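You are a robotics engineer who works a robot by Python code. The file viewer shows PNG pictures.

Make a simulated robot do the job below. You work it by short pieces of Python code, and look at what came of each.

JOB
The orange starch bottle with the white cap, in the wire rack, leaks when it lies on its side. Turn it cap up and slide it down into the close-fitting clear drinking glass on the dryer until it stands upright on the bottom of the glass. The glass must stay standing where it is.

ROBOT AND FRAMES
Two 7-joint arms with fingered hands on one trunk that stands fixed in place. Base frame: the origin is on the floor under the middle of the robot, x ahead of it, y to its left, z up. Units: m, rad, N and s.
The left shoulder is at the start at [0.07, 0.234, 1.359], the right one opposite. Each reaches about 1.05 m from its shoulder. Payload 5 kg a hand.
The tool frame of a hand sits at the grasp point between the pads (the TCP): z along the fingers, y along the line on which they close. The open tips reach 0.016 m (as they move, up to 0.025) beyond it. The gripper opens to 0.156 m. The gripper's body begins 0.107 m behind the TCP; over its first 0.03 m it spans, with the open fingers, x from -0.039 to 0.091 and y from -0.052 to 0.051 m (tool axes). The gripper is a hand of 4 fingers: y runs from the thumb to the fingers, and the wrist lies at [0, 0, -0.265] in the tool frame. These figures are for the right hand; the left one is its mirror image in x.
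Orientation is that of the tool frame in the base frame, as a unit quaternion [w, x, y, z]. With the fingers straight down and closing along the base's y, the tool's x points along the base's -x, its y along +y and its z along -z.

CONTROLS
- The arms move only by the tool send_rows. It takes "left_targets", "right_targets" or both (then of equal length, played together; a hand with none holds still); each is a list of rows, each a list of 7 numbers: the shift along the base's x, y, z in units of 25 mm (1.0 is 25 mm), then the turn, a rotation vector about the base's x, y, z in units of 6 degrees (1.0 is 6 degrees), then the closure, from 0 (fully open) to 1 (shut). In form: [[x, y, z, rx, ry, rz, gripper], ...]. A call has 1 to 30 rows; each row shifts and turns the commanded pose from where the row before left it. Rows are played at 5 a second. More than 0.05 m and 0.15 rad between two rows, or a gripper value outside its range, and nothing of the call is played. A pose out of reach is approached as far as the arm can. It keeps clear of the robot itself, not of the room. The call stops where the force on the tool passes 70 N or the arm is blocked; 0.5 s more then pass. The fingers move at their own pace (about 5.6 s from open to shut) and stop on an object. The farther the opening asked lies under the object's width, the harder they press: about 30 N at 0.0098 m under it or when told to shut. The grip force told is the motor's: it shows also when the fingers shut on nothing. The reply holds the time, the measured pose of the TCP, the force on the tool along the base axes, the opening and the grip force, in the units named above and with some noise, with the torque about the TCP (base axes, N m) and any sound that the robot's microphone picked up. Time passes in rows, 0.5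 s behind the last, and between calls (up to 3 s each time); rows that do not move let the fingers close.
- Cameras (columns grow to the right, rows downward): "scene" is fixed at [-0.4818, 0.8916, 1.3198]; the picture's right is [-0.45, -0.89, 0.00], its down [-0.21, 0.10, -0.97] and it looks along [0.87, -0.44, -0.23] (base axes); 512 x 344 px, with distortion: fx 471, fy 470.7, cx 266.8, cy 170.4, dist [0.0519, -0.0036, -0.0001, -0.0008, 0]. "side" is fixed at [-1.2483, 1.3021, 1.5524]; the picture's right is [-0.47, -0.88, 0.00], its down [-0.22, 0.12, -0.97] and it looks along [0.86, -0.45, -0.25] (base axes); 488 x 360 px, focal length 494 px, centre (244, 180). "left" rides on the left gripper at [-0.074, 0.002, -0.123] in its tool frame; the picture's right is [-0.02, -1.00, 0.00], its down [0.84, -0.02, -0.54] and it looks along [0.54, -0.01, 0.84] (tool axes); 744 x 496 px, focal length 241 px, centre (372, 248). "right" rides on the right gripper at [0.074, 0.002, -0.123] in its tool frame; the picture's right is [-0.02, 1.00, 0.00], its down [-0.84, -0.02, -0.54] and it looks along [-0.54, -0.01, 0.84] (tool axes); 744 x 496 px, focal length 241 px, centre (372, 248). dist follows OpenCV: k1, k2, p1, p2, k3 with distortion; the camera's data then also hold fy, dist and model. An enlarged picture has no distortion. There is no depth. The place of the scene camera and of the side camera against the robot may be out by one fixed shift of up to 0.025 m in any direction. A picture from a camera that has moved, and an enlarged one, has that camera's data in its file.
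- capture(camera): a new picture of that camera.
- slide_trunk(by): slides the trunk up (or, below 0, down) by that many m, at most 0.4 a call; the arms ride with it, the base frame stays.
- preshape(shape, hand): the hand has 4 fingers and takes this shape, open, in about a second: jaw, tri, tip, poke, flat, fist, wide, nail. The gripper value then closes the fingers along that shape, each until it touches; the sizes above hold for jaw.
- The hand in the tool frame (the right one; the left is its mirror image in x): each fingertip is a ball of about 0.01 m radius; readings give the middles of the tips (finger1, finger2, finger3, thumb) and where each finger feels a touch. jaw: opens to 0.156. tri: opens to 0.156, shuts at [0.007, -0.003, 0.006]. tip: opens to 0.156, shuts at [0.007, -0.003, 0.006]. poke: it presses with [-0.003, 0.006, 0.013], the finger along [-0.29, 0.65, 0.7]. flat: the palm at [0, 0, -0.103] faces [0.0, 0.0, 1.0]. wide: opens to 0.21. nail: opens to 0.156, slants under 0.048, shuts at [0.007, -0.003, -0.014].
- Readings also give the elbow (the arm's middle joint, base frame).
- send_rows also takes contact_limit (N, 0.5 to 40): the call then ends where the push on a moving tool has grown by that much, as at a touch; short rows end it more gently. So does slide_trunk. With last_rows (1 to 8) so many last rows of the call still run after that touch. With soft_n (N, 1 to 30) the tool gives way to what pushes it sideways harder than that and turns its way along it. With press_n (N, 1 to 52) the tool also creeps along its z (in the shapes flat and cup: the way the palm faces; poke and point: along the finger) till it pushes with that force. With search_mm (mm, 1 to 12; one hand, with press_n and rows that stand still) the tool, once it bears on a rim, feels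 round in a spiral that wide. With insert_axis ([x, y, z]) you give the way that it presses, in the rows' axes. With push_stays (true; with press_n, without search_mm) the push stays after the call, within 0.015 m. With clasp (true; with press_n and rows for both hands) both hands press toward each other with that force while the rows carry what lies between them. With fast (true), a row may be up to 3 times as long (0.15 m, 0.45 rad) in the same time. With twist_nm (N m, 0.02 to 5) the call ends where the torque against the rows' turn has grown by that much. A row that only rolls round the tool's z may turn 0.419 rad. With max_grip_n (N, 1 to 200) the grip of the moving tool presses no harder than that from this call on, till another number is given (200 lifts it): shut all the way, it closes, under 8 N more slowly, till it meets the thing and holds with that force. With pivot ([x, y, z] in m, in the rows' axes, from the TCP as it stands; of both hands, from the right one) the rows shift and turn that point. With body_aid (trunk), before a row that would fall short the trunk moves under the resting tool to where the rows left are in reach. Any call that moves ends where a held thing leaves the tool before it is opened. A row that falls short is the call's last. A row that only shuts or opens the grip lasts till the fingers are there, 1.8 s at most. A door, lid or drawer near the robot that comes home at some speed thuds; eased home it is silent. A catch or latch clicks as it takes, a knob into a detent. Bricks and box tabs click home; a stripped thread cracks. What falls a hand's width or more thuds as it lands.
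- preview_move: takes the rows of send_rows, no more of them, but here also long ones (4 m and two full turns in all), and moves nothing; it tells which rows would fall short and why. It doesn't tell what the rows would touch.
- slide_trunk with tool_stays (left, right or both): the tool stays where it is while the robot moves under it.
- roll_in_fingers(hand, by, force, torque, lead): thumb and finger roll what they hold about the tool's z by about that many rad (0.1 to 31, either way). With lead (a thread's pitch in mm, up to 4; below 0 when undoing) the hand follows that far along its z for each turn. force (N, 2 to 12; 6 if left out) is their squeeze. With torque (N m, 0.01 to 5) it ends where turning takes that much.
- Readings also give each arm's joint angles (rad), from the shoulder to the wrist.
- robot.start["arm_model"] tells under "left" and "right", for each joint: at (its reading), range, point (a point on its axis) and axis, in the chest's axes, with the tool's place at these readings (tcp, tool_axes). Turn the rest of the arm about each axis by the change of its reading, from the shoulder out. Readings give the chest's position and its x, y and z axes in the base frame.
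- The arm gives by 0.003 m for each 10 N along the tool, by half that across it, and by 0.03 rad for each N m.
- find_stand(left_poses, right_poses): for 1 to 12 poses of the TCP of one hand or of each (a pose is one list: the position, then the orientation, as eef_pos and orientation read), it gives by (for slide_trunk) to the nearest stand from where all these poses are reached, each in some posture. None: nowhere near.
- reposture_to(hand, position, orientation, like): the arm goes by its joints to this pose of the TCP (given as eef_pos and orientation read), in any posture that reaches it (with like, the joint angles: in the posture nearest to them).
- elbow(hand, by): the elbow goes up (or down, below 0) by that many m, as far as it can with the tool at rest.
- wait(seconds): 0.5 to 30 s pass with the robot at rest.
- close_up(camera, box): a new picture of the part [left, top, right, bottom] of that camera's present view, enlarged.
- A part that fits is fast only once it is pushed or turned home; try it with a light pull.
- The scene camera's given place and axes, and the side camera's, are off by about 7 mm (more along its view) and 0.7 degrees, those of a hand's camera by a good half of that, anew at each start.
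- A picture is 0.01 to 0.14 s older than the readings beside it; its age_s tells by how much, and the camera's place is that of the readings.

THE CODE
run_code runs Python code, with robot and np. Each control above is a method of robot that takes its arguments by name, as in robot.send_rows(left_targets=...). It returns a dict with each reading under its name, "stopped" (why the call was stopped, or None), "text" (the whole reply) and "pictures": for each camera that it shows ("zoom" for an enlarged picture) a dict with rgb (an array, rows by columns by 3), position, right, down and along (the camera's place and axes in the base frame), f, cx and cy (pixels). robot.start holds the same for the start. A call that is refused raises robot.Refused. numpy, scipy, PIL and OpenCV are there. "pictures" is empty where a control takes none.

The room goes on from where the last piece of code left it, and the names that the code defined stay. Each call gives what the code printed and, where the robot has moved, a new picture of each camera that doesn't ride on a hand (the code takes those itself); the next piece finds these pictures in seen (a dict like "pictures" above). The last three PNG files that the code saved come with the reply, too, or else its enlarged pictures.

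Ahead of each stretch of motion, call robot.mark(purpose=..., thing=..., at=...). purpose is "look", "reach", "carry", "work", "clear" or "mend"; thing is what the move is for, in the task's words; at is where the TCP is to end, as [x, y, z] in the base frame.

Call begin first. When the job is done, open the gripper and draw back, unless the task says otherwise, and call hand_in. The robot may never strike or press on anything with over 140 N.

Request:
begin()

```text
The code runs in /workdir/runs/start0.
time: 0.0
left_eef_pos: [0.3249, 0.4248, 1.1768]
left_orientation: [0.0, 0.0, 1.0, 0.0]
left_force: [-0.2, 0.2, 0.4]
left_moment: [0.0, 0.02, 0.02]
left_gripper_width: 0.156
left_grasp_force: 0.1
left_shape: jaw
left_fingertips: [[-0.0217, 0.087, 0.0063], [0.0223, 0.0881, 0.0059], [0.0215, -0.0878, 0.0062], [-0.0225, -0.0879, 0.0063]]
left_joint angles: [0.853, 2.325, -0.873, 2.313, -1.136, 1.349, -1.463]
left_elbow: [-0.0854, 0.506, 1.5232]
right_eef_pos: [0.5313, 0.0607, 1.2074]
right_orientation: [0.001, 0.0, 1.0, 0.0]
right_force: [-0.3, -0.1, -0.4]
right_moment: [-0.02, -0.04, 0.02]
right_gripper_width: 0.1557
right_grasp_force: 0.0
right_shape: jaw
right_fingertips: [[0.022, 0.0869, 0.0064], [-0.0221, 0.0873, 0.0062], [-0.0226, -0.0867, 0.0063], [0.0228, -0.0865, 0.0064]]
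right_joint angles: [1.381, 0.34, -1.14, 1.904, 1.511, -1.974, -0.059]
right_elbow: [0.407, -0.3225, 1.3055]
trunk travel left (down, up): [-0.744, 0.196]
chest position: [0.0004, -0.0004, 1.3593]
chest axes: [[1.0, 0.0004, -0.0001], [-0.0004, 1.0, -0.0002], [0.0001, 0.0002, 1.0]]
at 0 s; pictures: scene, side
```

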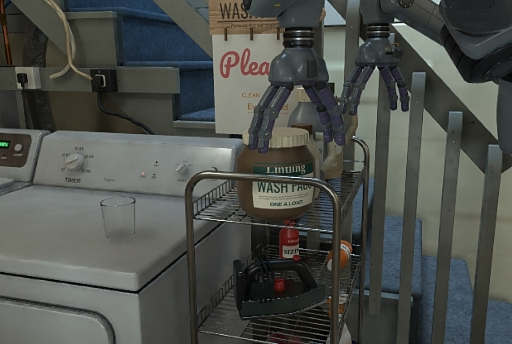

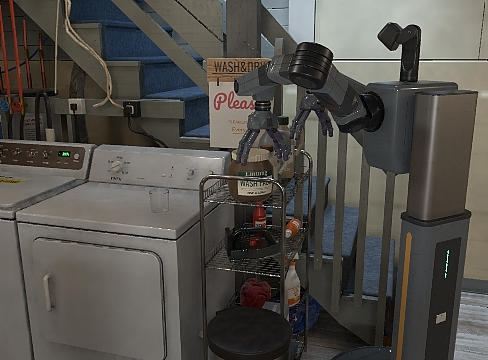

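```python
from PIL import Image
import json
print(robot.start.keys())
print(robot.start['arm_model'])
def save(p,name):
    Image.fromarray(np.asarray(p['rgb']).astype(np.uint8)).save(name)
def info(p):
    return {k:(np.round(v,4).tolist() if not isinstance(v,str) else v) for k,v in p.items() if k!='rgb'}
for c,p in robot.start['pictures'].items():
    print(c, info(p))
r=robot.close_up(camera='scene',box=[220,200,380,344]); save(r['pictures']['zoom'],'a.png'); print(info(r['pictures']['zoom']))
r=robot.capture(camera='left'); L0=r['pictures']['left']; save(L0,'b.png'); print(info(L0))
r=robot.capture(camera='right'); R0=r['pictures']['right']; save(R0,'c.png'); print(info(R0))
```

```text
dict_keys(['stopped', 'text', 'time', 'left_eef_pos', 'left_orientation', 'left_force', 'left_moment', 'left_gripper_width', 'left_grasp_force', 'left_shape', 'left_fingertips', 'left_joint angles', 'left_elbow', 'right_eef_pos', 'right_orientation', 'right_force', 'right_moment', 'right_gripper_width', 'right_grasp_force', 'right_shape', 'right_fingertips', 'right_joint angles', 'right_elbow', 'trunk travel left (down, up)', 'chest position', 'chest axes', 'pictures', 'arm_model'])
{'left': {'at': [0.85259, 2.32548, -0.87336, 2.31274, -1.13656, 1.35001, -1.46224], 'range': [[-1.15192, 2.96706], [-0.40143, 2.56563], [-2.56563, 2.56563], [0.03491, 2.51327], [-2.86234, 2.86234], [-2.00713, 2.00713], [-3.00197, 3.00197]], 'point': [[0.0699, 0.1568, 0.0001], [0.0699, 0.2334, 0.0001], [0.0155, 0.3101, 0.0477], [-0.0838, 0.5065, 0.1624], [0.0536, 0.5216, 0.1463], [0.3251, 0.4239, 0.0833], [0.3251, 0.424, 0.0283]], 'axis': [[0.0, -1.0, -0.0002], [0.6579, -0.0001, 0.7531], [0.5159, -0.7284, -0.4509], [-0.152, 0.4401, -0.885], [-0.9701, 0.1052, 0.2189], [0.1079, 0.9942, 0.0004], [-0.0002, -0.0004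, 1.0]], 'slides': [False, False, False, False, False, False, False], 'tcp': [0.3251, 0.4241, -0.1813], 'tool_axes': [[-1.0, -0.0004, -0.0002], [-0.0004, 1.0, 0.0004], [0.0002, 0.0004, -1.0]]}, 'right': {'at': [1.38038, 0.34069, -1.139, 1.90398, 1.51146, -1.97379, -0.05864], 'range': [[-1.15192, 2.96706], [-0.40143, 2.56563], [-2.56563, 2.56563], [0.03491, 2.51327], [-2.86234, 2.86234], [-2.00713, 2.00713], [-3.00197, 3.00197]], 'point': [[0.0699, -0.1572, 0.0001], [0.0699, -0.2338, 0.0], [0.1674, -0.2691, -0.0188], [0.4075, -0.3231, -0.051], [0.4475, -0.2002, 0.0003], [0.5307, 0.0597, 0.1133], [0.5308, 0.0597, 0.0583]], 'axis': [[0.0, -1.0, -0.0002], [-0.1892, 0.0002, -0.9819], [0.9255, -0.3341, -0.1784], [0.0345, -0.3946, 0.9182], [0.0538, 0.9181, 0.3926], [0.9982, -0.0592, 0.0017], [0.0017, 0.0004, -1.0]], 'slides': [False, False, False, False, False, False, False], 'tcp': [0.5311, 0.0598, -0.1514], 'tool_axes': [[-1.0, 0.0005, -0.0017], [0.0005, 1.0, 0.0004], [0.0017, 0.0004, -1.0]]}}
scene {'position': [-0.4818, 0.8916, 1.3198], 'right': [-0.4506, -0.8927, 0.0], 'down': [-0.2079, 0.1049, -0.9725], 'along': [0.8682, -0.4382, -0.2329], 'f': 471.0, 'cx': 266.8, 'cy': 170.4, 'fy': 470.7, 'dist': [0.0519, -0.0036, -0.0001, -0.0008, 0.0], 'model': 'radial', 'age_s': 0.079}
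right {'position': [0.4585, 0.0625, 1.3308], 'right': [0.0245, 0.9997, -0.0012], 'down': [0.8376, -0.0198, 0.5459], 'along': [0.5456, -0.0145, -0.8379], 'f': 241.3, 'cx': 372.0, 'cy': 248.0, 'age_s': 0.087}
left {'position': [0.3997, 0.4266, 1.3], 'right': [0.0255, -0.9997, 0.0006], 'down': [-0.8387, -0.021, 0.5442], 'along': [-0.544, -0.0144, -0.839], 'f': 241.3, 'cx': 372.0, 'cy': 248.0, 'age_s': 0.091}
side {'position': [-1.2483, 1.3021, 1.5524], 'right': [-0.4659, -0.8848, 0.0], 'down': [-0.2208, 0.1162, -0.9684], 'along': [0.8569, -0.4512, -0.2495], 'f': 494.5, 'cx': 244.0, 'cy': 180.0, 'age_s': 0.111}
{'position': [-0.4818, 0.8916, 1.3198], 'right': [-0.4506, -0.8927, 0.0], 'down': [-0.2079, 0.1049, -0.9725], 'along': [0.8682, -0.4382, -0.2329], 'f': 1138.6, 'cx': 175.9, 'cy': -71.5, 'age_s': 0.079}
{'position': [0.3997, 0.4266, 1.3], 'right': [0.0255, -0.9997, 0.0006], 'down': [-0.8387, -0.021, 0.5442], 'along': [-0.544, -0.0144, -0.839], 'f': 241.3, 'cx': 372.0, 'cy': 248.0, 'age_s': 0.091}
{'position': [0.4585, 0.0625, 1.3308], 'right': [0.0245, 0.9997, -0.0012], 'down': [0.8376, -0.0198, 0.5459], 'along': [0.5456, -0.0145, -0.8379], 'f': 241.3, 'cx': 372.0, 'cy': 248.0, 'age_s': 0.087}
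at 0 s; pictures: a.png, b.png, c.png
```

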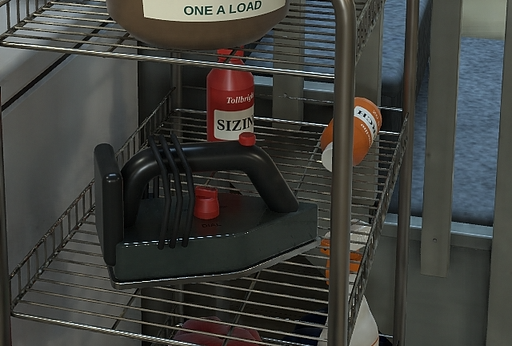

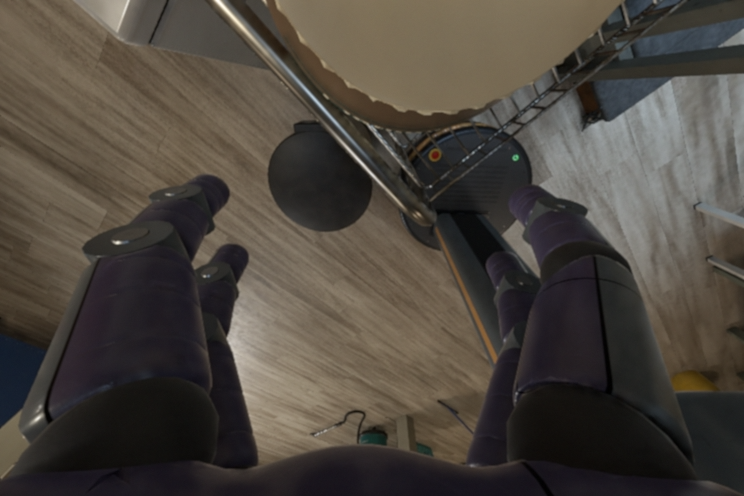

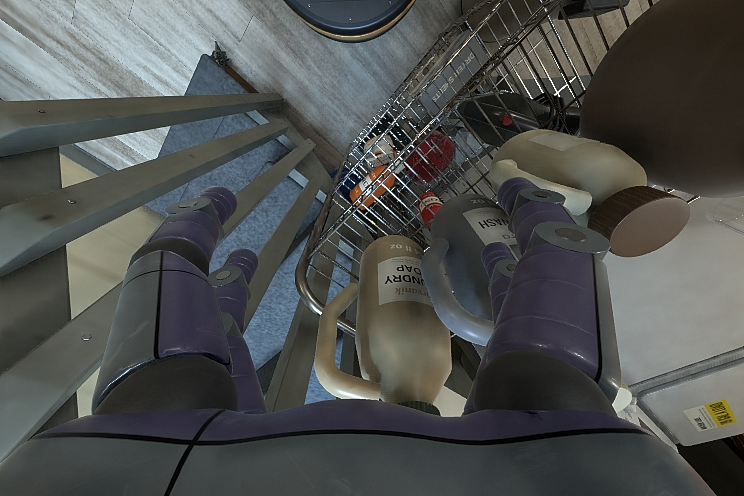

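```python
Z={}
def zoom(cam,box,name=None):
    r=robot.close_up(camera=cam,box=box); p=r['pictures']['zoom']
    if name: save(p,name)
    print(cam,box,p['rgb'].shape,info(p))
    return p
Z['sb']=zoom('scene',[305,228,375,282],'a.png')
Z['db']=zoom('side',[262,205,322,250],'b.png')
Z['rb']=zoom('right',[315,140,445,230],'c.png')
```

```text
scene [305, 228, 375, 282] (346, 512, 3) {'position': [-0.4818, 0.8916, 1.3198], 'right': [-0.4506, -0.8927, 0.0], 'down': [-0.2079, 0.1049, -0.9725], 'along': [0.8682, -0.4382, -0.2329], 'f': 3020.1, 'cx': -212.3, 'cy': -368.4, 'age_s': 0.079}
side [262, 205, 322, 250] (360, 488, 3) {'position': [-1.2483, 1.3021, 1.5524], 'right': [-0.4659, -0.8848, 0.0], 'down': [-0.2208, 0.1162, -0.9684], 'along': [0.8569, -0.4512, -0.2495], 'f': 3956.4, 'cx': -140.0, 'cy': -200.0, 'age_s': 0.111}
right [315, 140, 445, 230] (496, 744, 3) {'position': [0.4585, 0.0625, 1.3308], 'right': [0.0245, 0.9997, -0.0012], 'down': [0.8376, -0.0198, 0.5459], 'along': [0.5456, -0.0145, -0.8379], 'f': 1330.0, 'cx': 327.9, 'cy': 595.2, 'age_s': 0.087}
at 0 s; pictures: a.png, b.png, c.png
```

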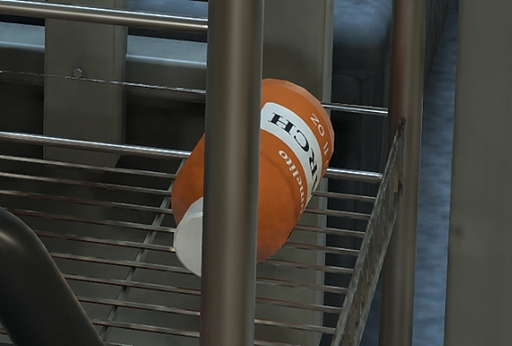

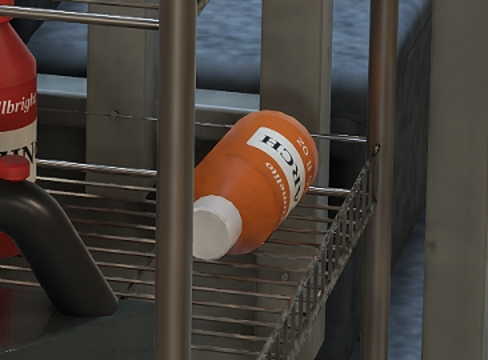

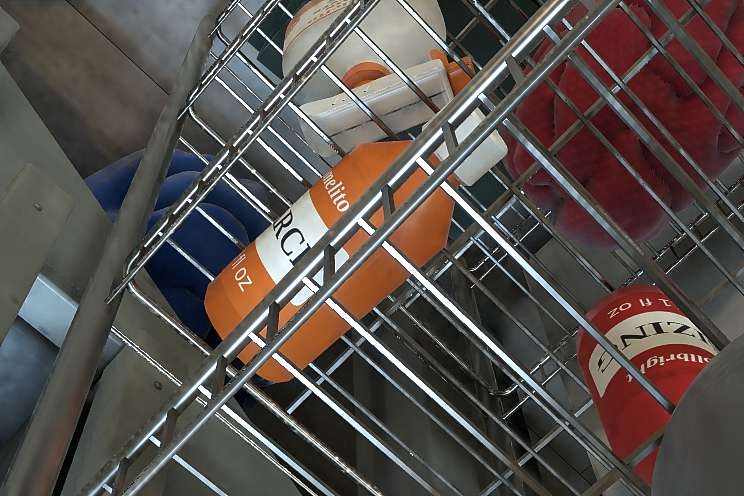

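```python
Z['sg']=zoom('scene',[78,188,158,248],'a.png')
Z['dg']=zoom('side',[130,178,190,223],'b.png')
Z['dr']=zoom('side',[170,130,390,360],'c.png')
```

```text
scene [78, 188, 158, 248] (346, 512, 3) {'position': [-0.4818, 0.8916, 1.3198], 'right': [-0.4506, -0.8927, 0.0], 'down': [-0.2079, 0.1049, -0.9725], 'along': [0.8682, -0.4382, -0.2329], 'f': 2720.2, 'cx': 1108.9, 'cy': -101.1, 'age_s': 0.079}
side [130, 178, 190, 223] (360, 488, 3) {'position': [-1.2483, 1.3021, 1.5524], 'right': [-0.4659, -0.8848, 0.0], 'down': [-0.2208, 0.1162, -0.9684], 'along': [0.8569, -0.4512, -0.2495], 'f': 3956.4, 'cx': 916.0, 'cy': 16.0, 'age_s': 0.111}
side [170, 130, 390, 360] (360, 488, 3) {'position': [-1.2483, 1.3021, 1.5524], 'right': [-0.4659, -0.8848, 0.0], 'down': [-0.2208, 0.1162, -0.9684], 'along': [0.8569, -0.4512, -0.2495], 'f': 774.1, 'cx': 187.7, 'cy': 78.3, 'age_s': 0.111}
at 0 s; pictures: a.png, b.png, c.png
```

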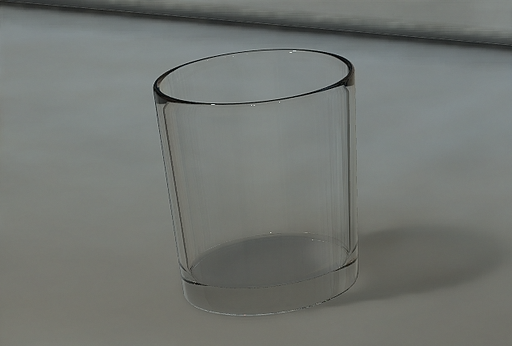

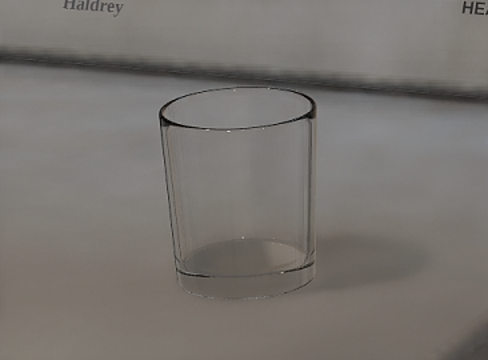

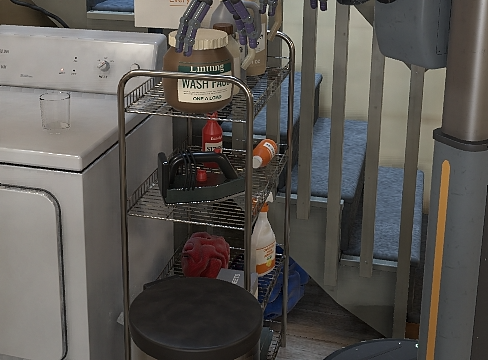

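```python
import cv2
from scipy.spatial.transform import Rotation as Rot
from scipy.optimize import least_squares
np.set_printoptions(precision=4,suppress=True,linewidth=150)
S0=robot.start['pictures']['scene']; D0=robot.start['pictures']['side']
def ray(p,u,v):
    fy=p.get('fy',p['f'])
    if 'dist' in p:
        K=np.array([[p['f'],0,p['cx']],[0,fy,p['cy']],[0,0,1]])
        x,y=cv2.undistortPoints(np.array([[[u,v]]],float),K,np.array(p['dist'],float))[0,0]
    else:
        x=(u-p['cx'])/p['f']; y=(v-p['cy'])/fy
    d=np.array(p['along'])+x*np.array(p['right'])+y*np.array(p['down'])
    return np.array(p['position'],float), d/np.linalg.norm(d)
def proj(p,X):
    X=np.atleast_2d(X)-np.array(p['position'])
    z=X@np.array(p['along']); x=X@np.array(p['right'])/z; y=X@np.array(p['down'])/z
    if 'dist' in p:
        k1,k2,p1,p2,k3=p['dist']; r2=x*x+y*y; f=1+k1*r2+k2*r2**2+k3*r2**3
        x,y=x*f+2*p1*x*y+p2*(r2+2*x*x), y*f+p1*(r2+2*y*y)+2*p2*x*y
    return np.stack([p['cx']+p['f']*x,p['cy']+p.get('fy',p['f'])*y],1)
def tri(*obs):
    A=np.zeros((3,3));b=np.zeros(3);rs=[]
    for p,u,v in obs:
        o,d=ray(p,u,v);M=np.eye(3)-np.outer(d,d);A+=M;b+=M@o;rs.append((o,M))
    X=np.linalg.solve(A,b)
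    return X,[round(float(np.linalg.norm(M@(X-o))),4) for o,M in rs]
def atz(p,u,v,z):
    o,d=ray(p,u,v); return o+d*(z-o[2])/d[2]
print('cap top', tri((Z['sb'],199,245),(Z['db'],204,233),(Z['rb'],486,130)))
print('bottom', tri((Z['sb'],279,132),(Z['db'],273,155),(Z['rb'],243,337)))
print('glass rim', tri((Z['sg'],254,76),(Z['dg'],238,108)))
print('glass bot', tri((Z['sg'],270,284),(Z['dg'],246,278)))
def up(p,name,s=2):
    im=Image.fromarray(np.asarray(p['rgb']).astype(np.uint8)); im.resize((im.width*s,im.height*s),Image.LANCZOS).save(name)
up(S0,'a.png',3); up(D0,'b.png',3); up(R0,'c.png',2)
```

```text
cap top (array([0.6023, 0.1198, 0.7188]), [0.0124, 0.0196, 0.0117])
bottom (array([0.6985, 0.0059, 0.7176]), [0.0118, 0.0184, 0.0111])
glass rim (array([0.504 , 0.7429, 1.0337]), [0.0067, 0.0067])
glass bot (array([0.495 , 0.7449, 0.9543]), [0.0045, 0.0045])
at 0 s; pictures: a.png, b.png, c.png
```

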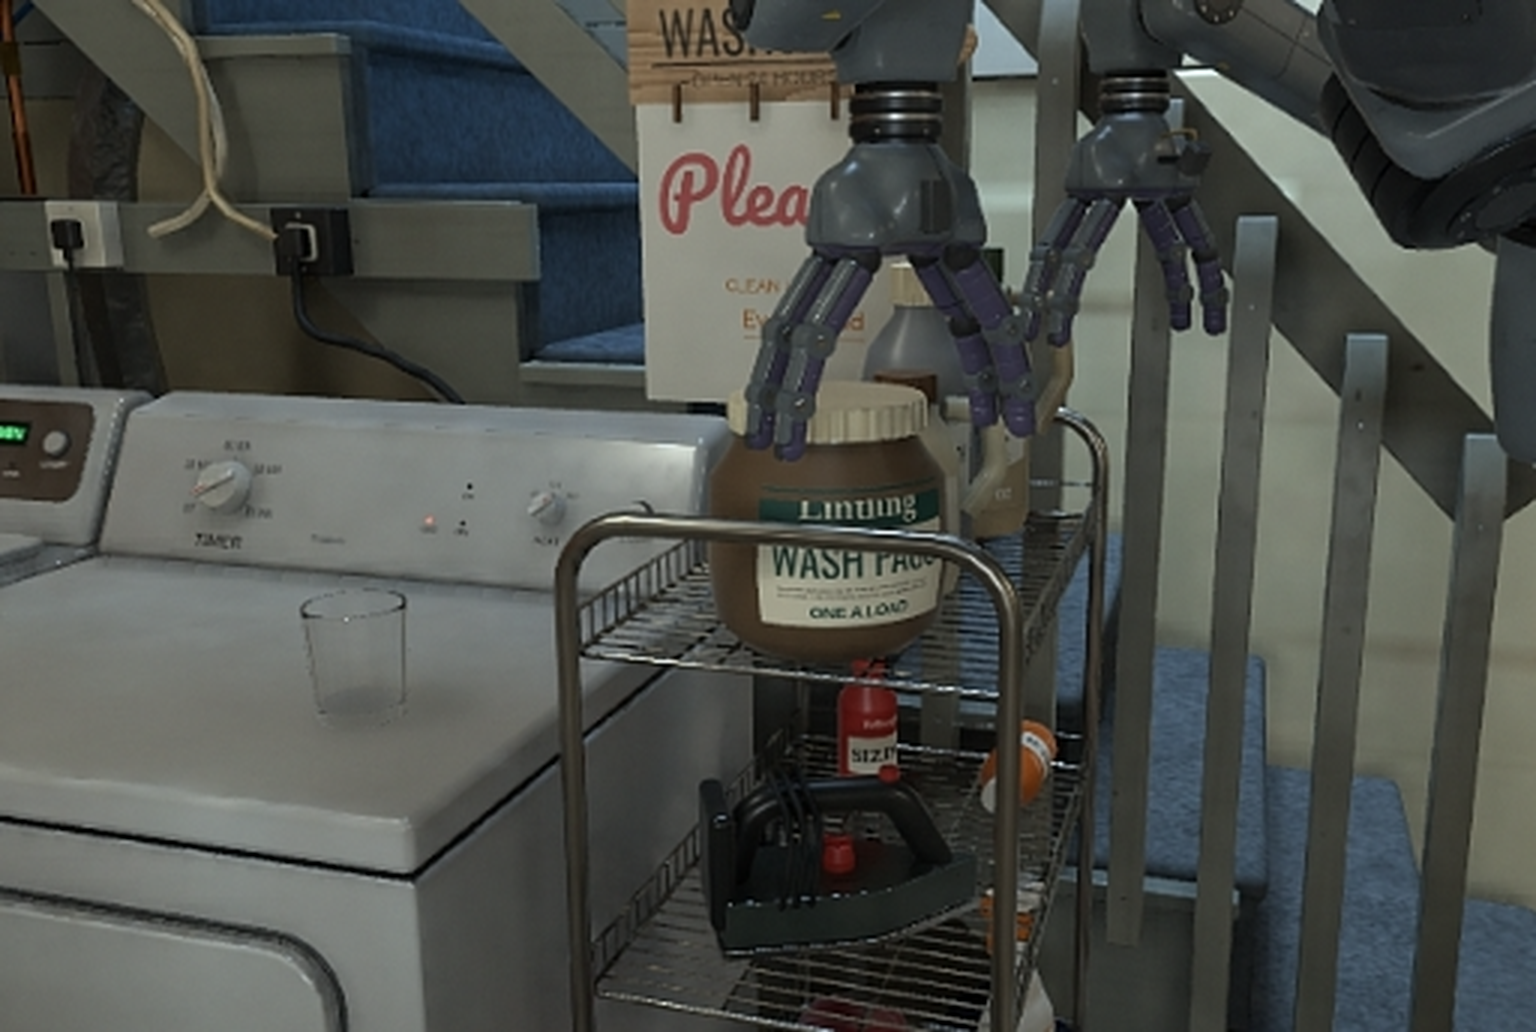

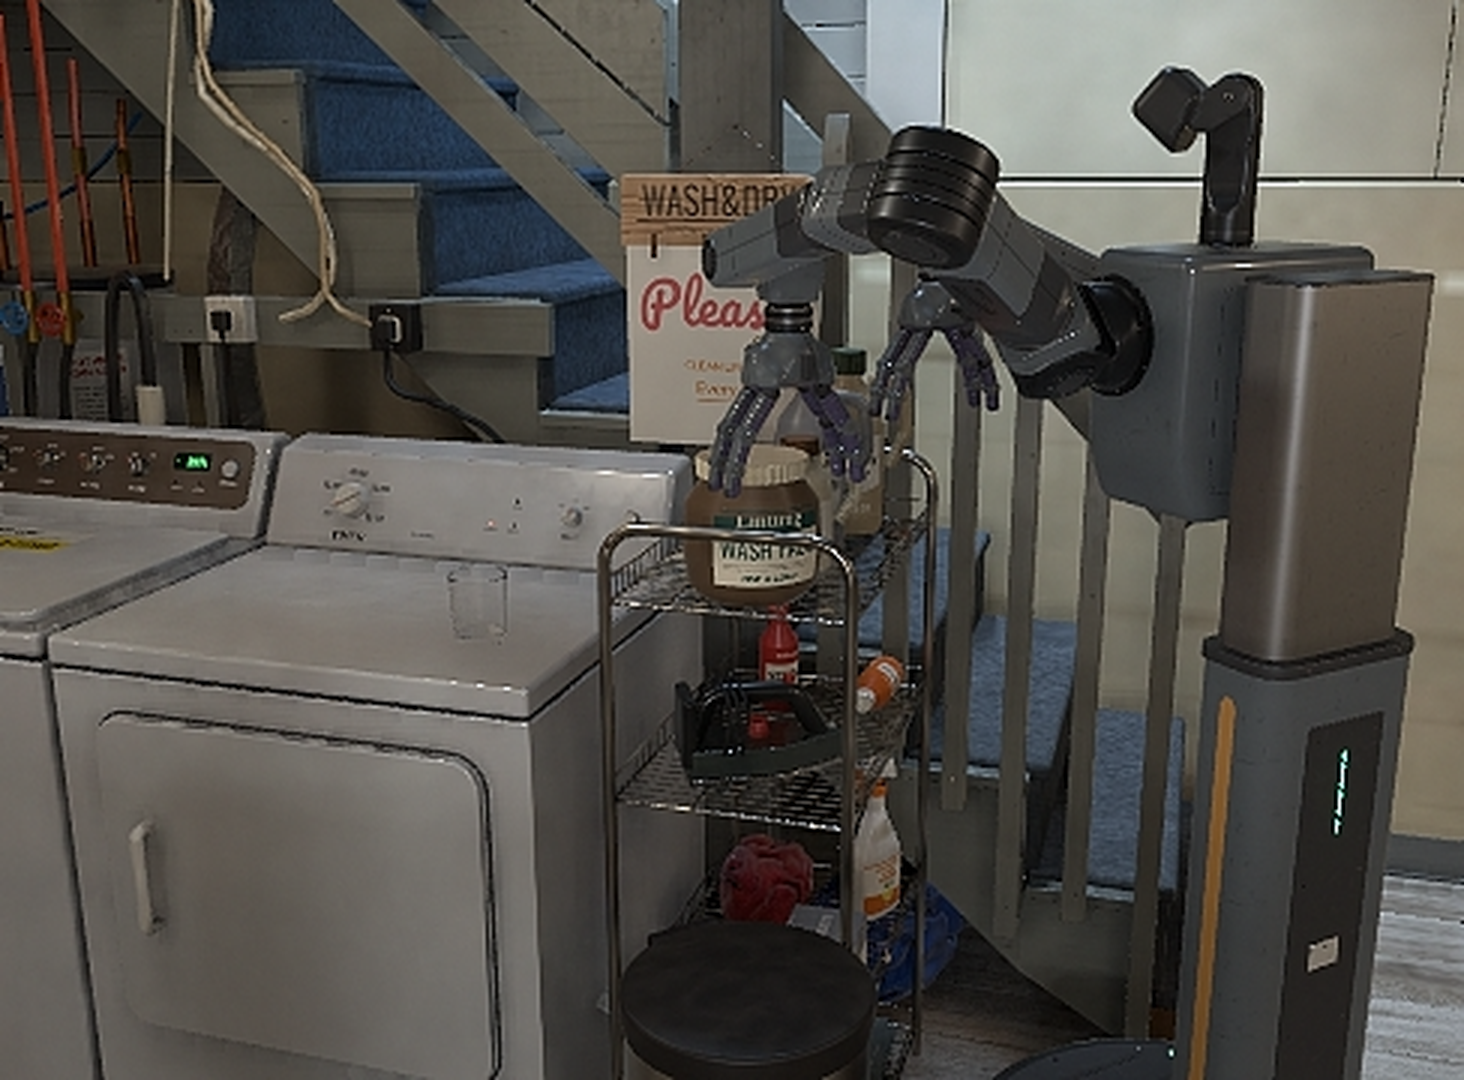

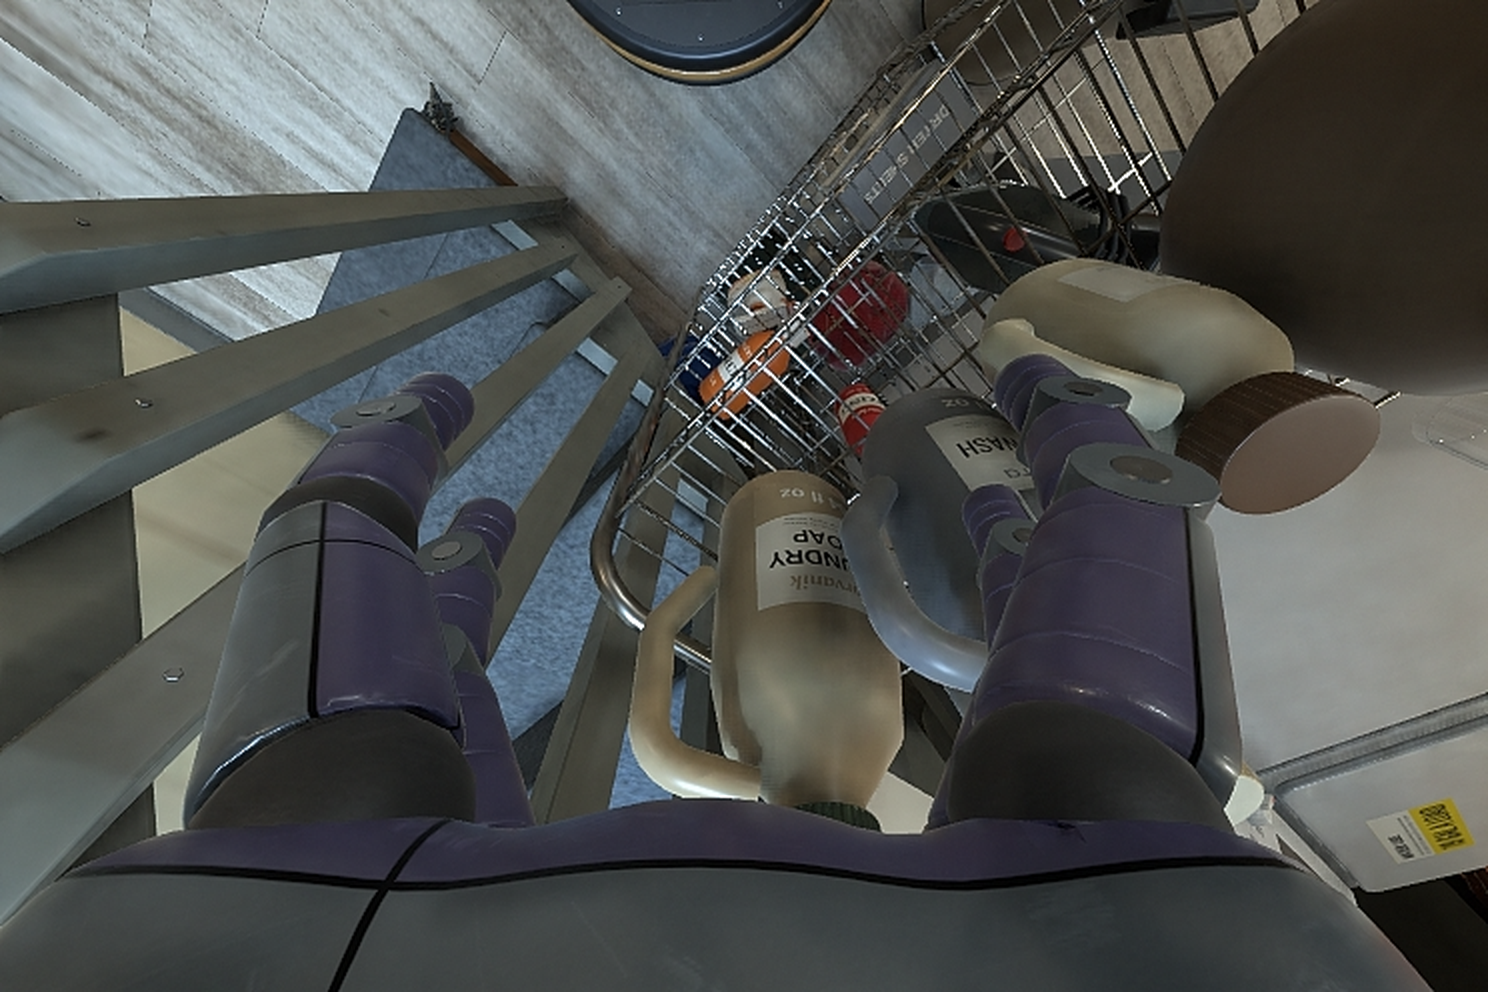

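```python
Z['rg']=zoom('right',[664,180,744,240],'a.png')
Z['sl']=zoom('scene',[235,80,355,160],'b.png')
Z['sr']=zoom('scene',[330,55,420,120],'c.png')
def Rq(q): return Rot.from_quat([q[1],q[2],q[3],q[0]]).as_matrix()
def qR(R):
    x,y,z,w=Rot.from_matrix(R).as_quat(); return [float(w),float(x),float(y),float(z)]
st=robot.start
tips={h:np.array(st[h+'_eef_pos'])+np.array(st[h+'_fingertips'])@Rq(st[h+'_orientation']).T for h in('left','right')}
print(tips)
print(proj(Z['sl'],tips['left']));print(proj(Z['sr'],tips['right']))
```

```text
right [664, 180, 744, 240] (496, 744, 3) {'position': [0.4585, 0.0625, 1.3308], 'right': [0.0245, 0.9997, -0.0012], 'down': [0.8376, -0.0198, 0.5459], 'along': [0.5456, -0.0145, -0.8379], 'f': 1995.0, 'cx': -2331.2, 'cy': 562.1, 'age_s': 0.087}
scene [235, 80, 355, 160] (346, 512, 3) {'position': [-0.4818, 0.8916, 1.3198], 'right': [-0.4506, -0.8927, 0.0], 'down': [-0.2079, 0.1049, -0.9725], 'along': [0.8682, -0.4382, -0.2329], 'f': 2012.2, 'cx': 135.7, 'cy': 387.8, 'age_s': 0.079}
scene [330, 55, 420, 120] (346, 512, 3) {'position': [-0.4818, 0.8916, 1.3198], 'right': [-0.4506, -0.8927, 0.0], 'down': [-0.2079, 0.1049, -0.9725], 'along': [0.8682, -0.4382, -0.2329], 'f': 2509.0, 'cx': -317.7, 'cy': 612.9, 'age_s': 0.079}
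{'left': array([[0.3466, 0.5118, 1.1705],
       [0.3026, 0.5129, 1.1709],
       [0.3034, 0.337 , 1.1706],
       [0.3474, 0.3369, 1.1705]]), 'right': array([[ 0.5093,  0.1476,  1.201 ],
       [ 0.5534,  0.148 ,  1.2012],
       [ 0.5539, -0.026 ,  1.2011],
       [ 0.5085, -0.0258,  1.201 ]])}
[[ 60.8679 241.6075]
 [100.5859 255.4311]
 [431.9883 227.7367]
 [380.82   215.6025]]
[[131.8955 264.6643]
 [ 77.706  256.3969]
 [347.718  242.4987]
 [407.5376 249.9311]]
at 0 s; pictures: a.png, b.png, c.png
```

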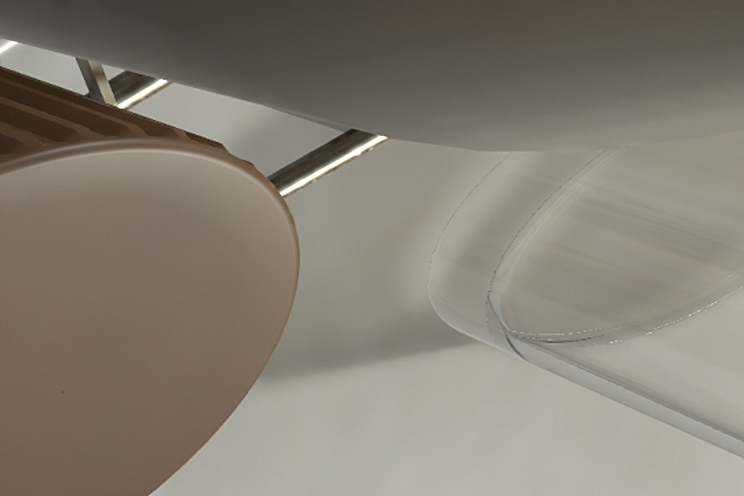

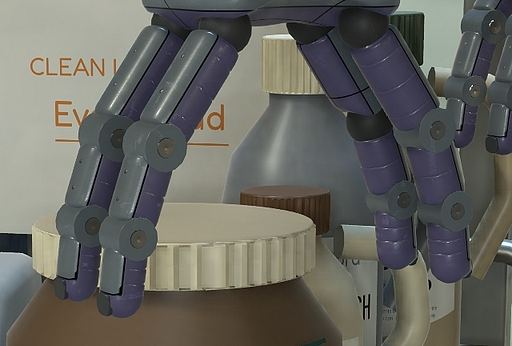

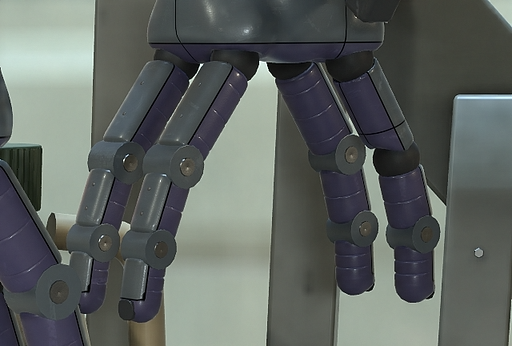

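```python
Z['dl']=zoom('side',[230,120,295,170],'a.png')
Z['dr2']=zoom('side',[283,100,343,145],'b.png')
print(proj(Z['dl'],tips['left']));print(proj(Z['dr2'],tips['right']))
Z['rc']=zoom('right',[270,150,450,340],'c.png')
```

```text
side [230, 120, 295, 170] (360, 488, 3) {'position': [-1.2483, 1.3021, 1.5524], 'right': [-0.4659, -0.8848, 0.0], 'down': [-0.2208, 0.1162, -0.9684], 'along': [0.8569, -0.4512, -0.2495], 'f': 3560.7, 'cx': 110.8, 'cy': 432.0, 'age_s': 0.111}
side [283, 100, 343, 145] (360, 488, 3) {'position': [-1.2483, 1.3021, 1.5524], 'right': [-0.4659, -0.8848, 0.0], 'down': [-0.2208, 0.1162, -0.9684], 'along': [0.8569, -0.4512, -0.2495], 'f': 3956.4, 'cx': -308.0, 'cy': 640.0, 'age_s': 0.111}
[[ 25.0268 286.8047]
 [ 62.2366 302.5935]
 [361.4997 269.2641]
 [318.2217 254.4378]]
[[ 71.1018 299.6902]
 [ 26.0702 287.2982]
 [286.831  263.9021]
 [335.2519 275.687 ]]
right [270, 150, 450, 340] (496, 744, 3) {'position': [0.4585, 0.0625, 1.3308], 'right': [0.0245, 0.9997, -0.0012], 'down': [0.8376, -0.0198, 0.5459], 'along': [0.5456, -0.0145, -0.8379], 'f': 630.0, 'cx': 403.3, 'cy': 255.8, 'age_s': 0.087}
at 0 s; pictures: a.png, b.png, c.png
```

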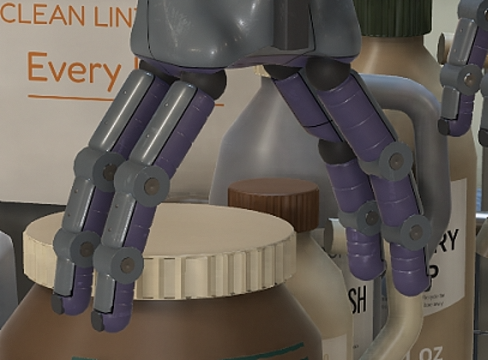

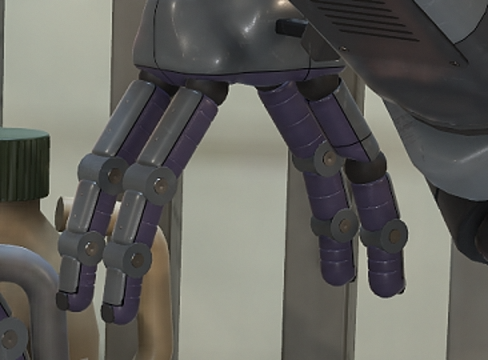

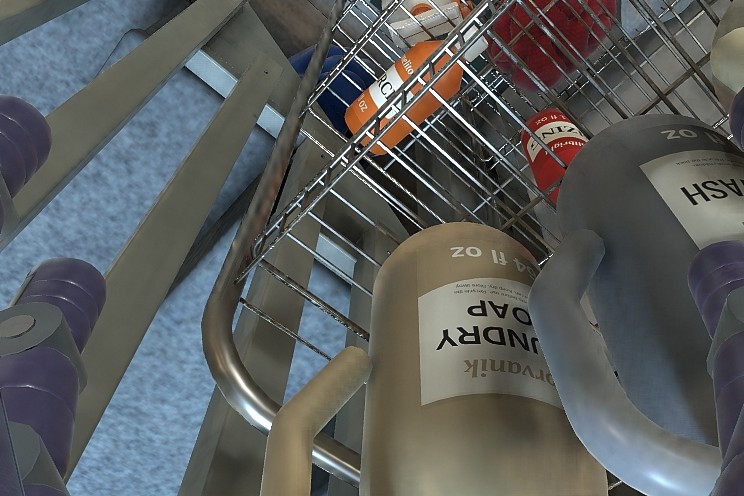

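```python
def corr(p,dp,rv):
    q=dict(p); R=Rot.from_rotvec(rv).as_matrix()
    q['position']=np.array(p['position'])+dp
    for k in('right','down','along'): q[k]=R@np.array(p[k])
    return q
known=[('s',Z['sl'],tips['left'],[(78,282),(121,297),(451,264),(398,250)]),
('s',Z['sr'],tips['right'],[(141,303),(86,295),(354,277),(414,284)]),
('d',Z['dl'],tips['left'],[(73,300),(113,316),(407,279),(364,265)]),
('d',Z['dr2'],tips['right'],[(120,307),(75,295),(339,269),(386,281)])]
free={'cap':[('s',Z['sb'],199,245),('d',Z['db'],204,233),('r',Z['rb'],486,130)],
'bot':[('s',Z['sb'],279,132),('d',Z['db'],273,155),('r',Z['rb'],243,337)],
'grim':[('s',Z['sg'],254,76),('d',Z['dg'],238,108)],
'gbot':[('s',Z['sg'],270,284),('d',Z['dg'],246,278)],
'midrailfar':[('s',Z['sb'],403,122),('d',Z['db'],378,149),('r',Z['rb'],108,301)],
'dryercorner':[('s',S0,414/3,876/3),('d',D0,528/3,718/3)],
'knob':[('s',S0,218/3,487/3),('d',D0,349/3,499/3)],
'knob2':[('s',S0,542/3,507/3),('d',D0,571/3,517/3)],
'led':[('s',S0,430/3,520/3),('d',D0,491/3,526/3)],
}
names=list(free)
X0=np.array([tri(*[(o[1],o[2],o[3]) for o in free[n]])[0] for n in names])
def unpack(x):
    c={'s':(x[0:3]+x[3:6],x[6:9]),'d':(x[0:3]+x[9:12],x[12:15]),'r':(x[15:18],x[18:21])}
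    return c,x[21:].reshape(-1,3)
def res(x):
    c,X=unpack(x); r=[x[0:3]/.014,x[3:6]/.005,x[6:9]/.008,x[9:12]/.005,x[12:15]/.008,x[15:18]/.003,x[18:21]/.005]
    for k,p,P,uv in known: r.append(((proj(corr(p,*c[k]),P)-np.array(uv))/2).ravel())
    for n,Xn in zip(names,X):
        for k,p,u,v in free[n]: r.append((proj(corr(p,*c[k]),Xn)[0]-[u,v])/(3 if p['f']>600 else .5))
    return np.concatenate(r)
sol=least_squares(res,np.r_[np.zeros(21),X0.ravel()]); C,X=unpack(sol.x)
print(C,sol.cost); cov=np.linalg.inv(sol.jac.T@sol.jac); sd=np.sqrt(np.diag(cov))[21:].reshape(-1,3)
for n,a,b in zip(names,X,sd): print(n,a,b)
print(res(sol.x))
cs=lambda p:corr(p,*C['s']); cd=lambda p:corr(p,*C['d'])
print(proj(Z['rg'],X[3]))
```

```text
{'s': (array([0.0143, 0.0128, 0.0119]), array([ 0.0024, -0.0078, -0.0115])), 'd': (array([0.0118, 0.0075, 0.0117]), array([0.0055, 0.0013, 0.006 ])), 'r': (array([0.0008, 0.0008, 0.0005]), array([ 0.0014, -0.0015, -0.0004]))} 12.240821110672064
cap [0.6102 0.1296 0.729 ] [0.0041 0.0029 0.0029]
bot [0.7039 0.0168 0.729 ] [0.0048 0.0035 0.0032]
grim [0.6525 0.7229 1.0073] [0.0175 0.0048 0.0054]
gbot [0.6521 0.7233 0.9162] [0.0174 0.0049 0.0064]
midrailfar [ 0.6837 -0.0465  0.7293] [0.0048 0.0038 0.0033]
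dryercorner [0.4394 0.732  0.8729] [0.0148 0.0043 0.007 ]
knob [1.2119 0.7657 1.0014] [0.0283 0.0057 0.007 ]
knob2 [0.8624 0.504  1.0186] [0.0392 0.0133 0.0098]
led [1.0485 0.573  0.9733] [0.0353 0.0098 0.0091]
[ 0.8774  0.6831  0.7901  0.4063  0.6551  0.1643  0.2963 -0.971  -1.4374 -0.093  -0.4111  0.1179  0.6873  0.1626  0.7454  0.2545  0.2553  0.1742
  0.2874 -0.2999 -0.0891  0.5471  0.0532 -0.0817 -0.0405 -0.7949  0.1215 -0.7043  0.7204  0.4733 -0.2383  0.2796 -0.579  -0.1464 -0.1675  0.2521
  0.2012 -0.1531 -0.5236 -1.2312 -0.3928  1.2411  0.4111  0.7769 -0.2047  0.5909  0.1791  0.2775 -0.171  -1.2834  0.2559 -0.2535  0.29    1.1111
 -0.0911 -0.9871  0.2502  0.2246  0.2389 -0.2589  0.0137  0.5816  0.0318  0.1776  0.1096 -0.0123 -0.1199  0.015   0.1486 -0.0093 -0.0268  0.0114
  0.0331 -0.421   0.1612  0.0245 -0.2689 -0.292  -0.2209 -0.2915 -0.3625  0.5407  0.6754  0.0711 -0.6024 -0.1094  0.906  -0.0503  0.2762  0.0797
 -0.4326 -0.0732  0.7954  0.1136 -1.2041]
[[664.0317 214.2872]]
at 0 s; pictures: none, as the robot has not moved
```

```python
Z['lc']=zoom('left',[370,110,550,240],'a.png')
Z['st']=zoom('scene',[270,130,400,245],'b.png')
Z['dm']=zoom('side',[196,190,316,290],'c.png')
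up(Z['st'],'b.png',2); up(Z['dm'],'c.png',3)
```

```text
left [370, 110, 550, 240] (496, 744, 3) {'position': [0.3997, 0.4266, 1.3], 'right': [0.0255, -0.9997, 0.0006], 'down': [-0.8387, -0.021, 0.5442], 'along': [-0.544, -0.0144, -0.839], 'f': 920.8, 'cx': 36.2, 'cy': 526.5, 'age_s': 0.091}
scene [270, 130, 400, 245] (346, 512, 3) {'position': [-0.4818, 0.8916, 1.3198], 'right': [-0.4506, -0.8927, 0.0], 'down': [-0.2079, 0.1049, -0.9725], 'along': [0.8682, -0.4382, -0.2329], 'f': 1415.7, 'cx': 51.6, 'cy': 121.5, 'age_s': 0.079}
side [196, 190, 316, 290] (360, 488, 3) {'position': [-1.2483, 1.3021, 1.5524], 'right': [-0.4659, -0.8848, 0.0], 'down': [-0.2208, 0.1162, -0.9684], 'along': [0.8569, -0.4512, -0.2495], 'f': 1780.4, 'cx': 200.8, 'cy': -36.0, 'age_s': 0.111}
at 0 s; pictures: a.png, b.png, c.png
```

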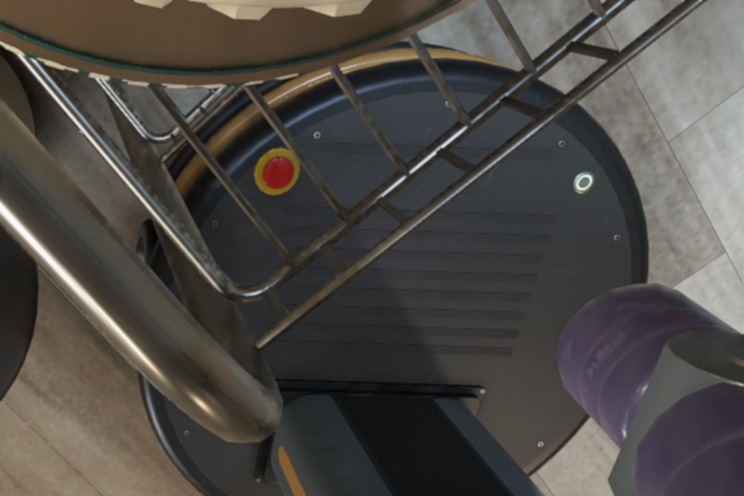

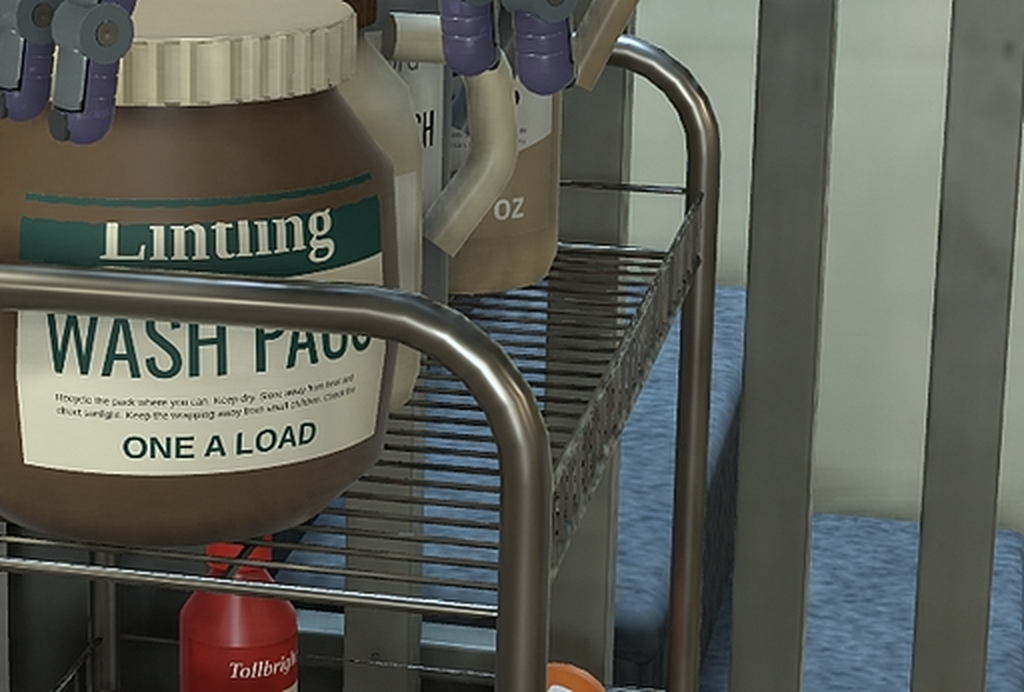

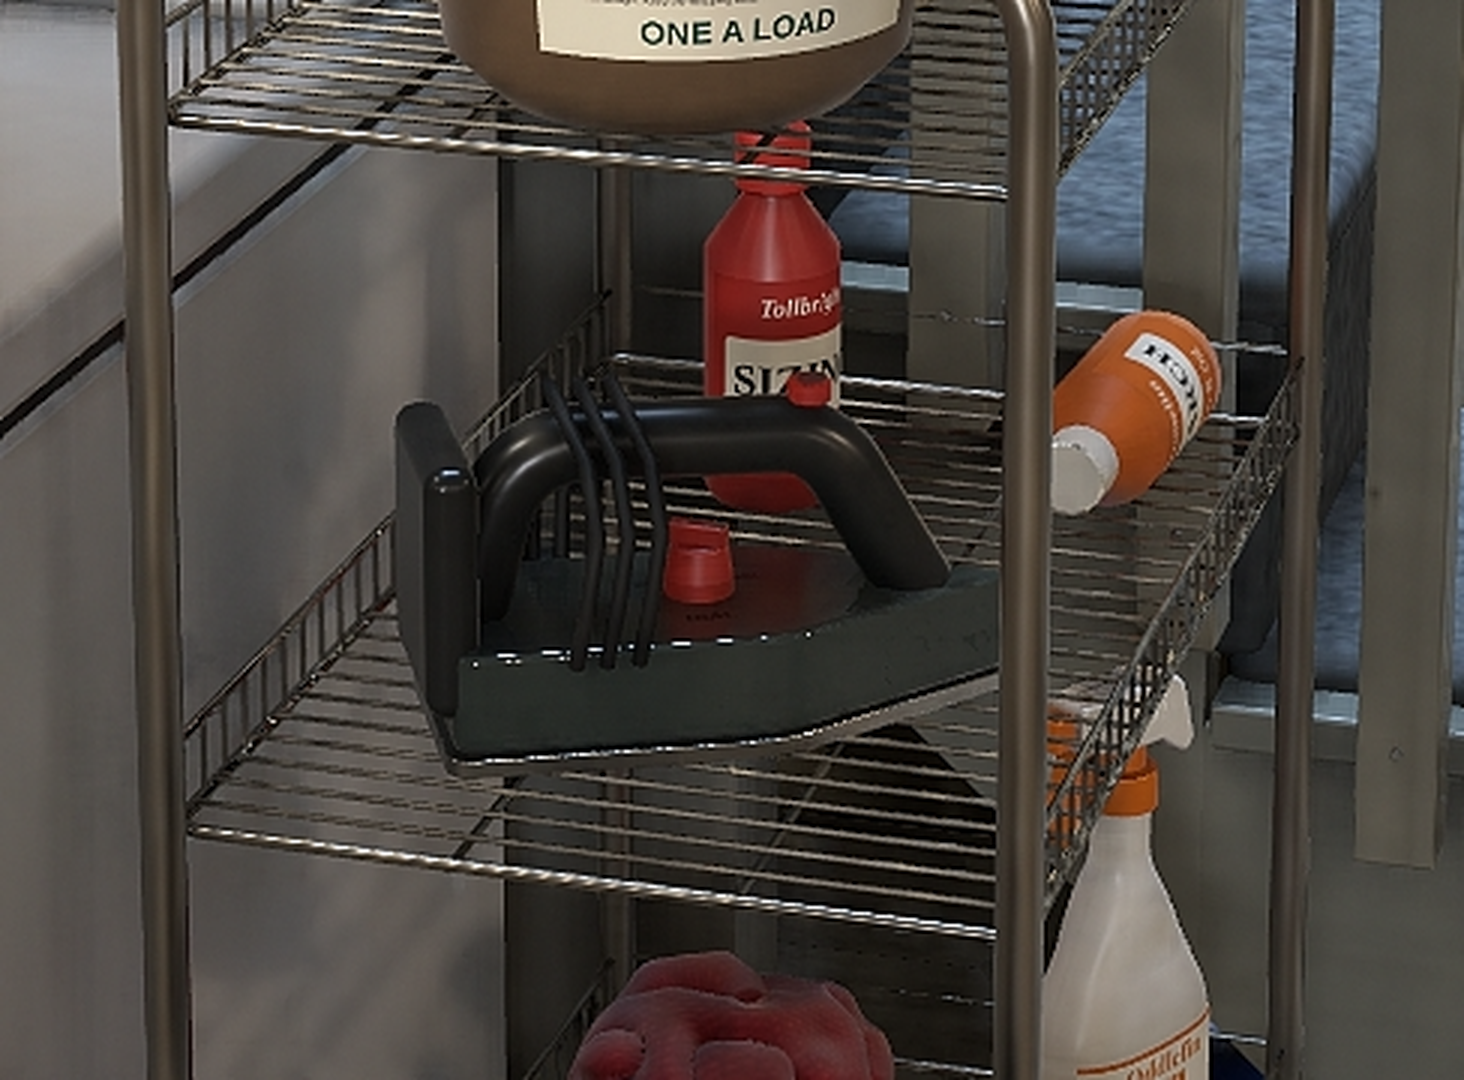

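```python
cr=lambda p:corr(p,*C['r'])
print('top rail far',tri((cs(Z['st']),702/2,198/2),(cr(Z['rc']),236,282)))
print('top shelf near corner',tri((cs(Z['st']),535/2,615/2),(Z['lc'],243,298),(cd(Z['dm']),1035/3,196/3)))
for z in (0.97,0.99,1.01,1.03): print(z,atz(Z['lc'],257,346,z),atz(Z['lc'],700,2,z), atz(cr(Z['rc']),236,282,z), atz(cr(R0),1100/2,10/2,z))
print('iron button',tri((cd(Z['dm']),810/3,385/3),(cr(R0),1015/2,240/2),(cs(S0),889/3,773/3)))
for z in (0.69,0.70):
    print('mid corners',atz(cd(Z['dm']),188/3,830/3,z),atz(cd(Z['dm']),1030/3,938/3,z),atz(cd(Z['dm']),1295/3,424/3,z),atz(cd(Z['dm']),612/3,358/3,z))
    print('red bottle',atz(cd(Z['dm']),770/3,490/3,z),'iron',atz(cd(Z['dm']),452/3,770/3,z),atz(cd(Z['dm']),1010/3,680/3,z))
print('iron tip', atz(cr(R0),915/2,215/2,.74))
print('baluster tops',tri((cs(S0),1256/3,218/3),(cd(D0),1033/3,330/3)))
print('baluster screws',tri((cs(Z['sr']),478,253),(cr(R0),174/2,675/2)),tri((cs(S0),1361/3,425/3),(cr(R0),142/2,403/2)),tri((cs(S0),1478/3,519/3),(cr(R0),83/2,221/2)))
```

```text
top rail far (array([ 0.683 , -0.0461,  1.014 ]), [0.0004, 0.0004])
top shelf near corner (array([0.29  , 0.3476, 0.9813]), [0.003, 0.0028, 0.0009])
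0.97 [0.2694 0.3393 0.97  ] [0.3859 0.2188 0.97  ] [ 0.7144 -0.0609  0.97  ] [0.387  0.2572 0.97  ]
0.99 [0.2773 0.3446 0.99  ] [0.3868 0.2314 0.99  ] [ 0.7003 -0.054   0.99  ] [0.391  0.2465 0.99  ]
1.01 [0.2852 0.3499 1.01  ] [0.3876 0.244  1.01  ] [ 0.6861 -0.0472  1.01  ] [0.395  0.2358 1.01  ]
1.03 [0.2931 0.3552 1.03  ] [0.3884 0.2566 1.03  ] [ 0.672  -0.0403  1.03  ] [0.399 0.225 1.03 ]
iron button (array([0.5119, 0.3118, 0.8327]), [0.0016, 0.0014, 0.0011])
mid corners [0.5335 0.576  0.69  ] [0.3004 0.3382 0.69  ] [ 0.7048 -0.0585  0.69  ] [0.9363 0.1809 0.69  ]
red bottle [0.7456 0.1997 0.69  ] iron [0.5363 0.4611 0.69  ] [0.5093 0.2181 0.69  ]
mid corners [0.5132 0.5844 0.7   ] [0.2828 0.3493 0.7   ] [ 0.6825 -0.0428  0.7   ] [0.9115 0.1939 0.7   ]
red bottle [0.7229 0.2124 0.7   ] iron [0.516  0.4708 0.7   ] [0.4893 0.2306 0.7   ]
iron tip [0.4943 0.2438 0.74  ]
baluster tops (array([ 0.6453, -0.204 ,  1.2891]), [0.0014, 0.0014])
baluster screws (array([ 0.6308, -0.1882,  1.1998]), [0.0015, 0.0015]) (array([ 0.5529, -0.2729,  1.0808]), [0.0017, 0.0017]) (array([ 0.4681, -0.3502,  0.9888]), [0.0037, 0.0037])
at 0 s; pictures: none, as the robot has not moved
```

```python
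O=np.array([.286,.350,0]); A=np.array([1,-1,0])/2**.5; B=np.array([1,1,0])/2**.5; U=np.array([0,0,1.])
def W(a,b,z): return O+a*A+b*B+z*U
def toR(X): X=np.array(X)-O; return np.stack([X@A,X@B,X@U],-1)
def circle(c,e,r,n=60):
    e=e/np.linalg.norm(e); u=np.cross(e,[.3,.5,.8]);u/=np.linalg.norm(u);v=np.cross(e,u);t=np.linspace(0,2*np.pi,n)
    return c+r*(np.outer(np.cos(t),u)+np.outer(np.sin(t),v))
def overlay(p,curves,name,s=2,pts=None):
    im=cv2.resize(np.asarray(p['rgb']).astype(np.uint8),None,fx=s,fy=s,interpolation=cv2.INTER_CUBIC)
    for c in curves:
        uv=proj(p,c)*s
        cv2.polylines(im,[np.round(uv*16).astype(np.int32)],False,(0,255,0),1,cv2.LINE_AA,4)
    if pts is not None:
        for u,v in pts: cv2.circle(im,(int(u*s),int(v*s)),2,(255,0,255),-1)
    Image.fromarray(im).save(name)
cap,bot=X[0],X[1]; e=(cap-bot)/np.linalg.norm(cap-bot); Lb=np.linalg.norm(cap-bot); print(Lb,toR(cap),toR(bot))
prof=[(0,.026),(.005,.029),(.100,.029),(.125,.014),(.127,.015),(Lb,.015)]
cur=[circle(bot+h*e,e,r) for h,r in prof]
overlay(cs(Z['sb']),cur,'a.png');overlay(cd(Z['db']),cur,'b.png');overlay(cr(Z['rb']),cur,'c.png')
```

```text
0.14666231875700173 [0.3851 0.0734 0.729 ] [0.5311 0.0599 0.729 ]
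at 0 s; pictures: a.png, b.png, c.png
```

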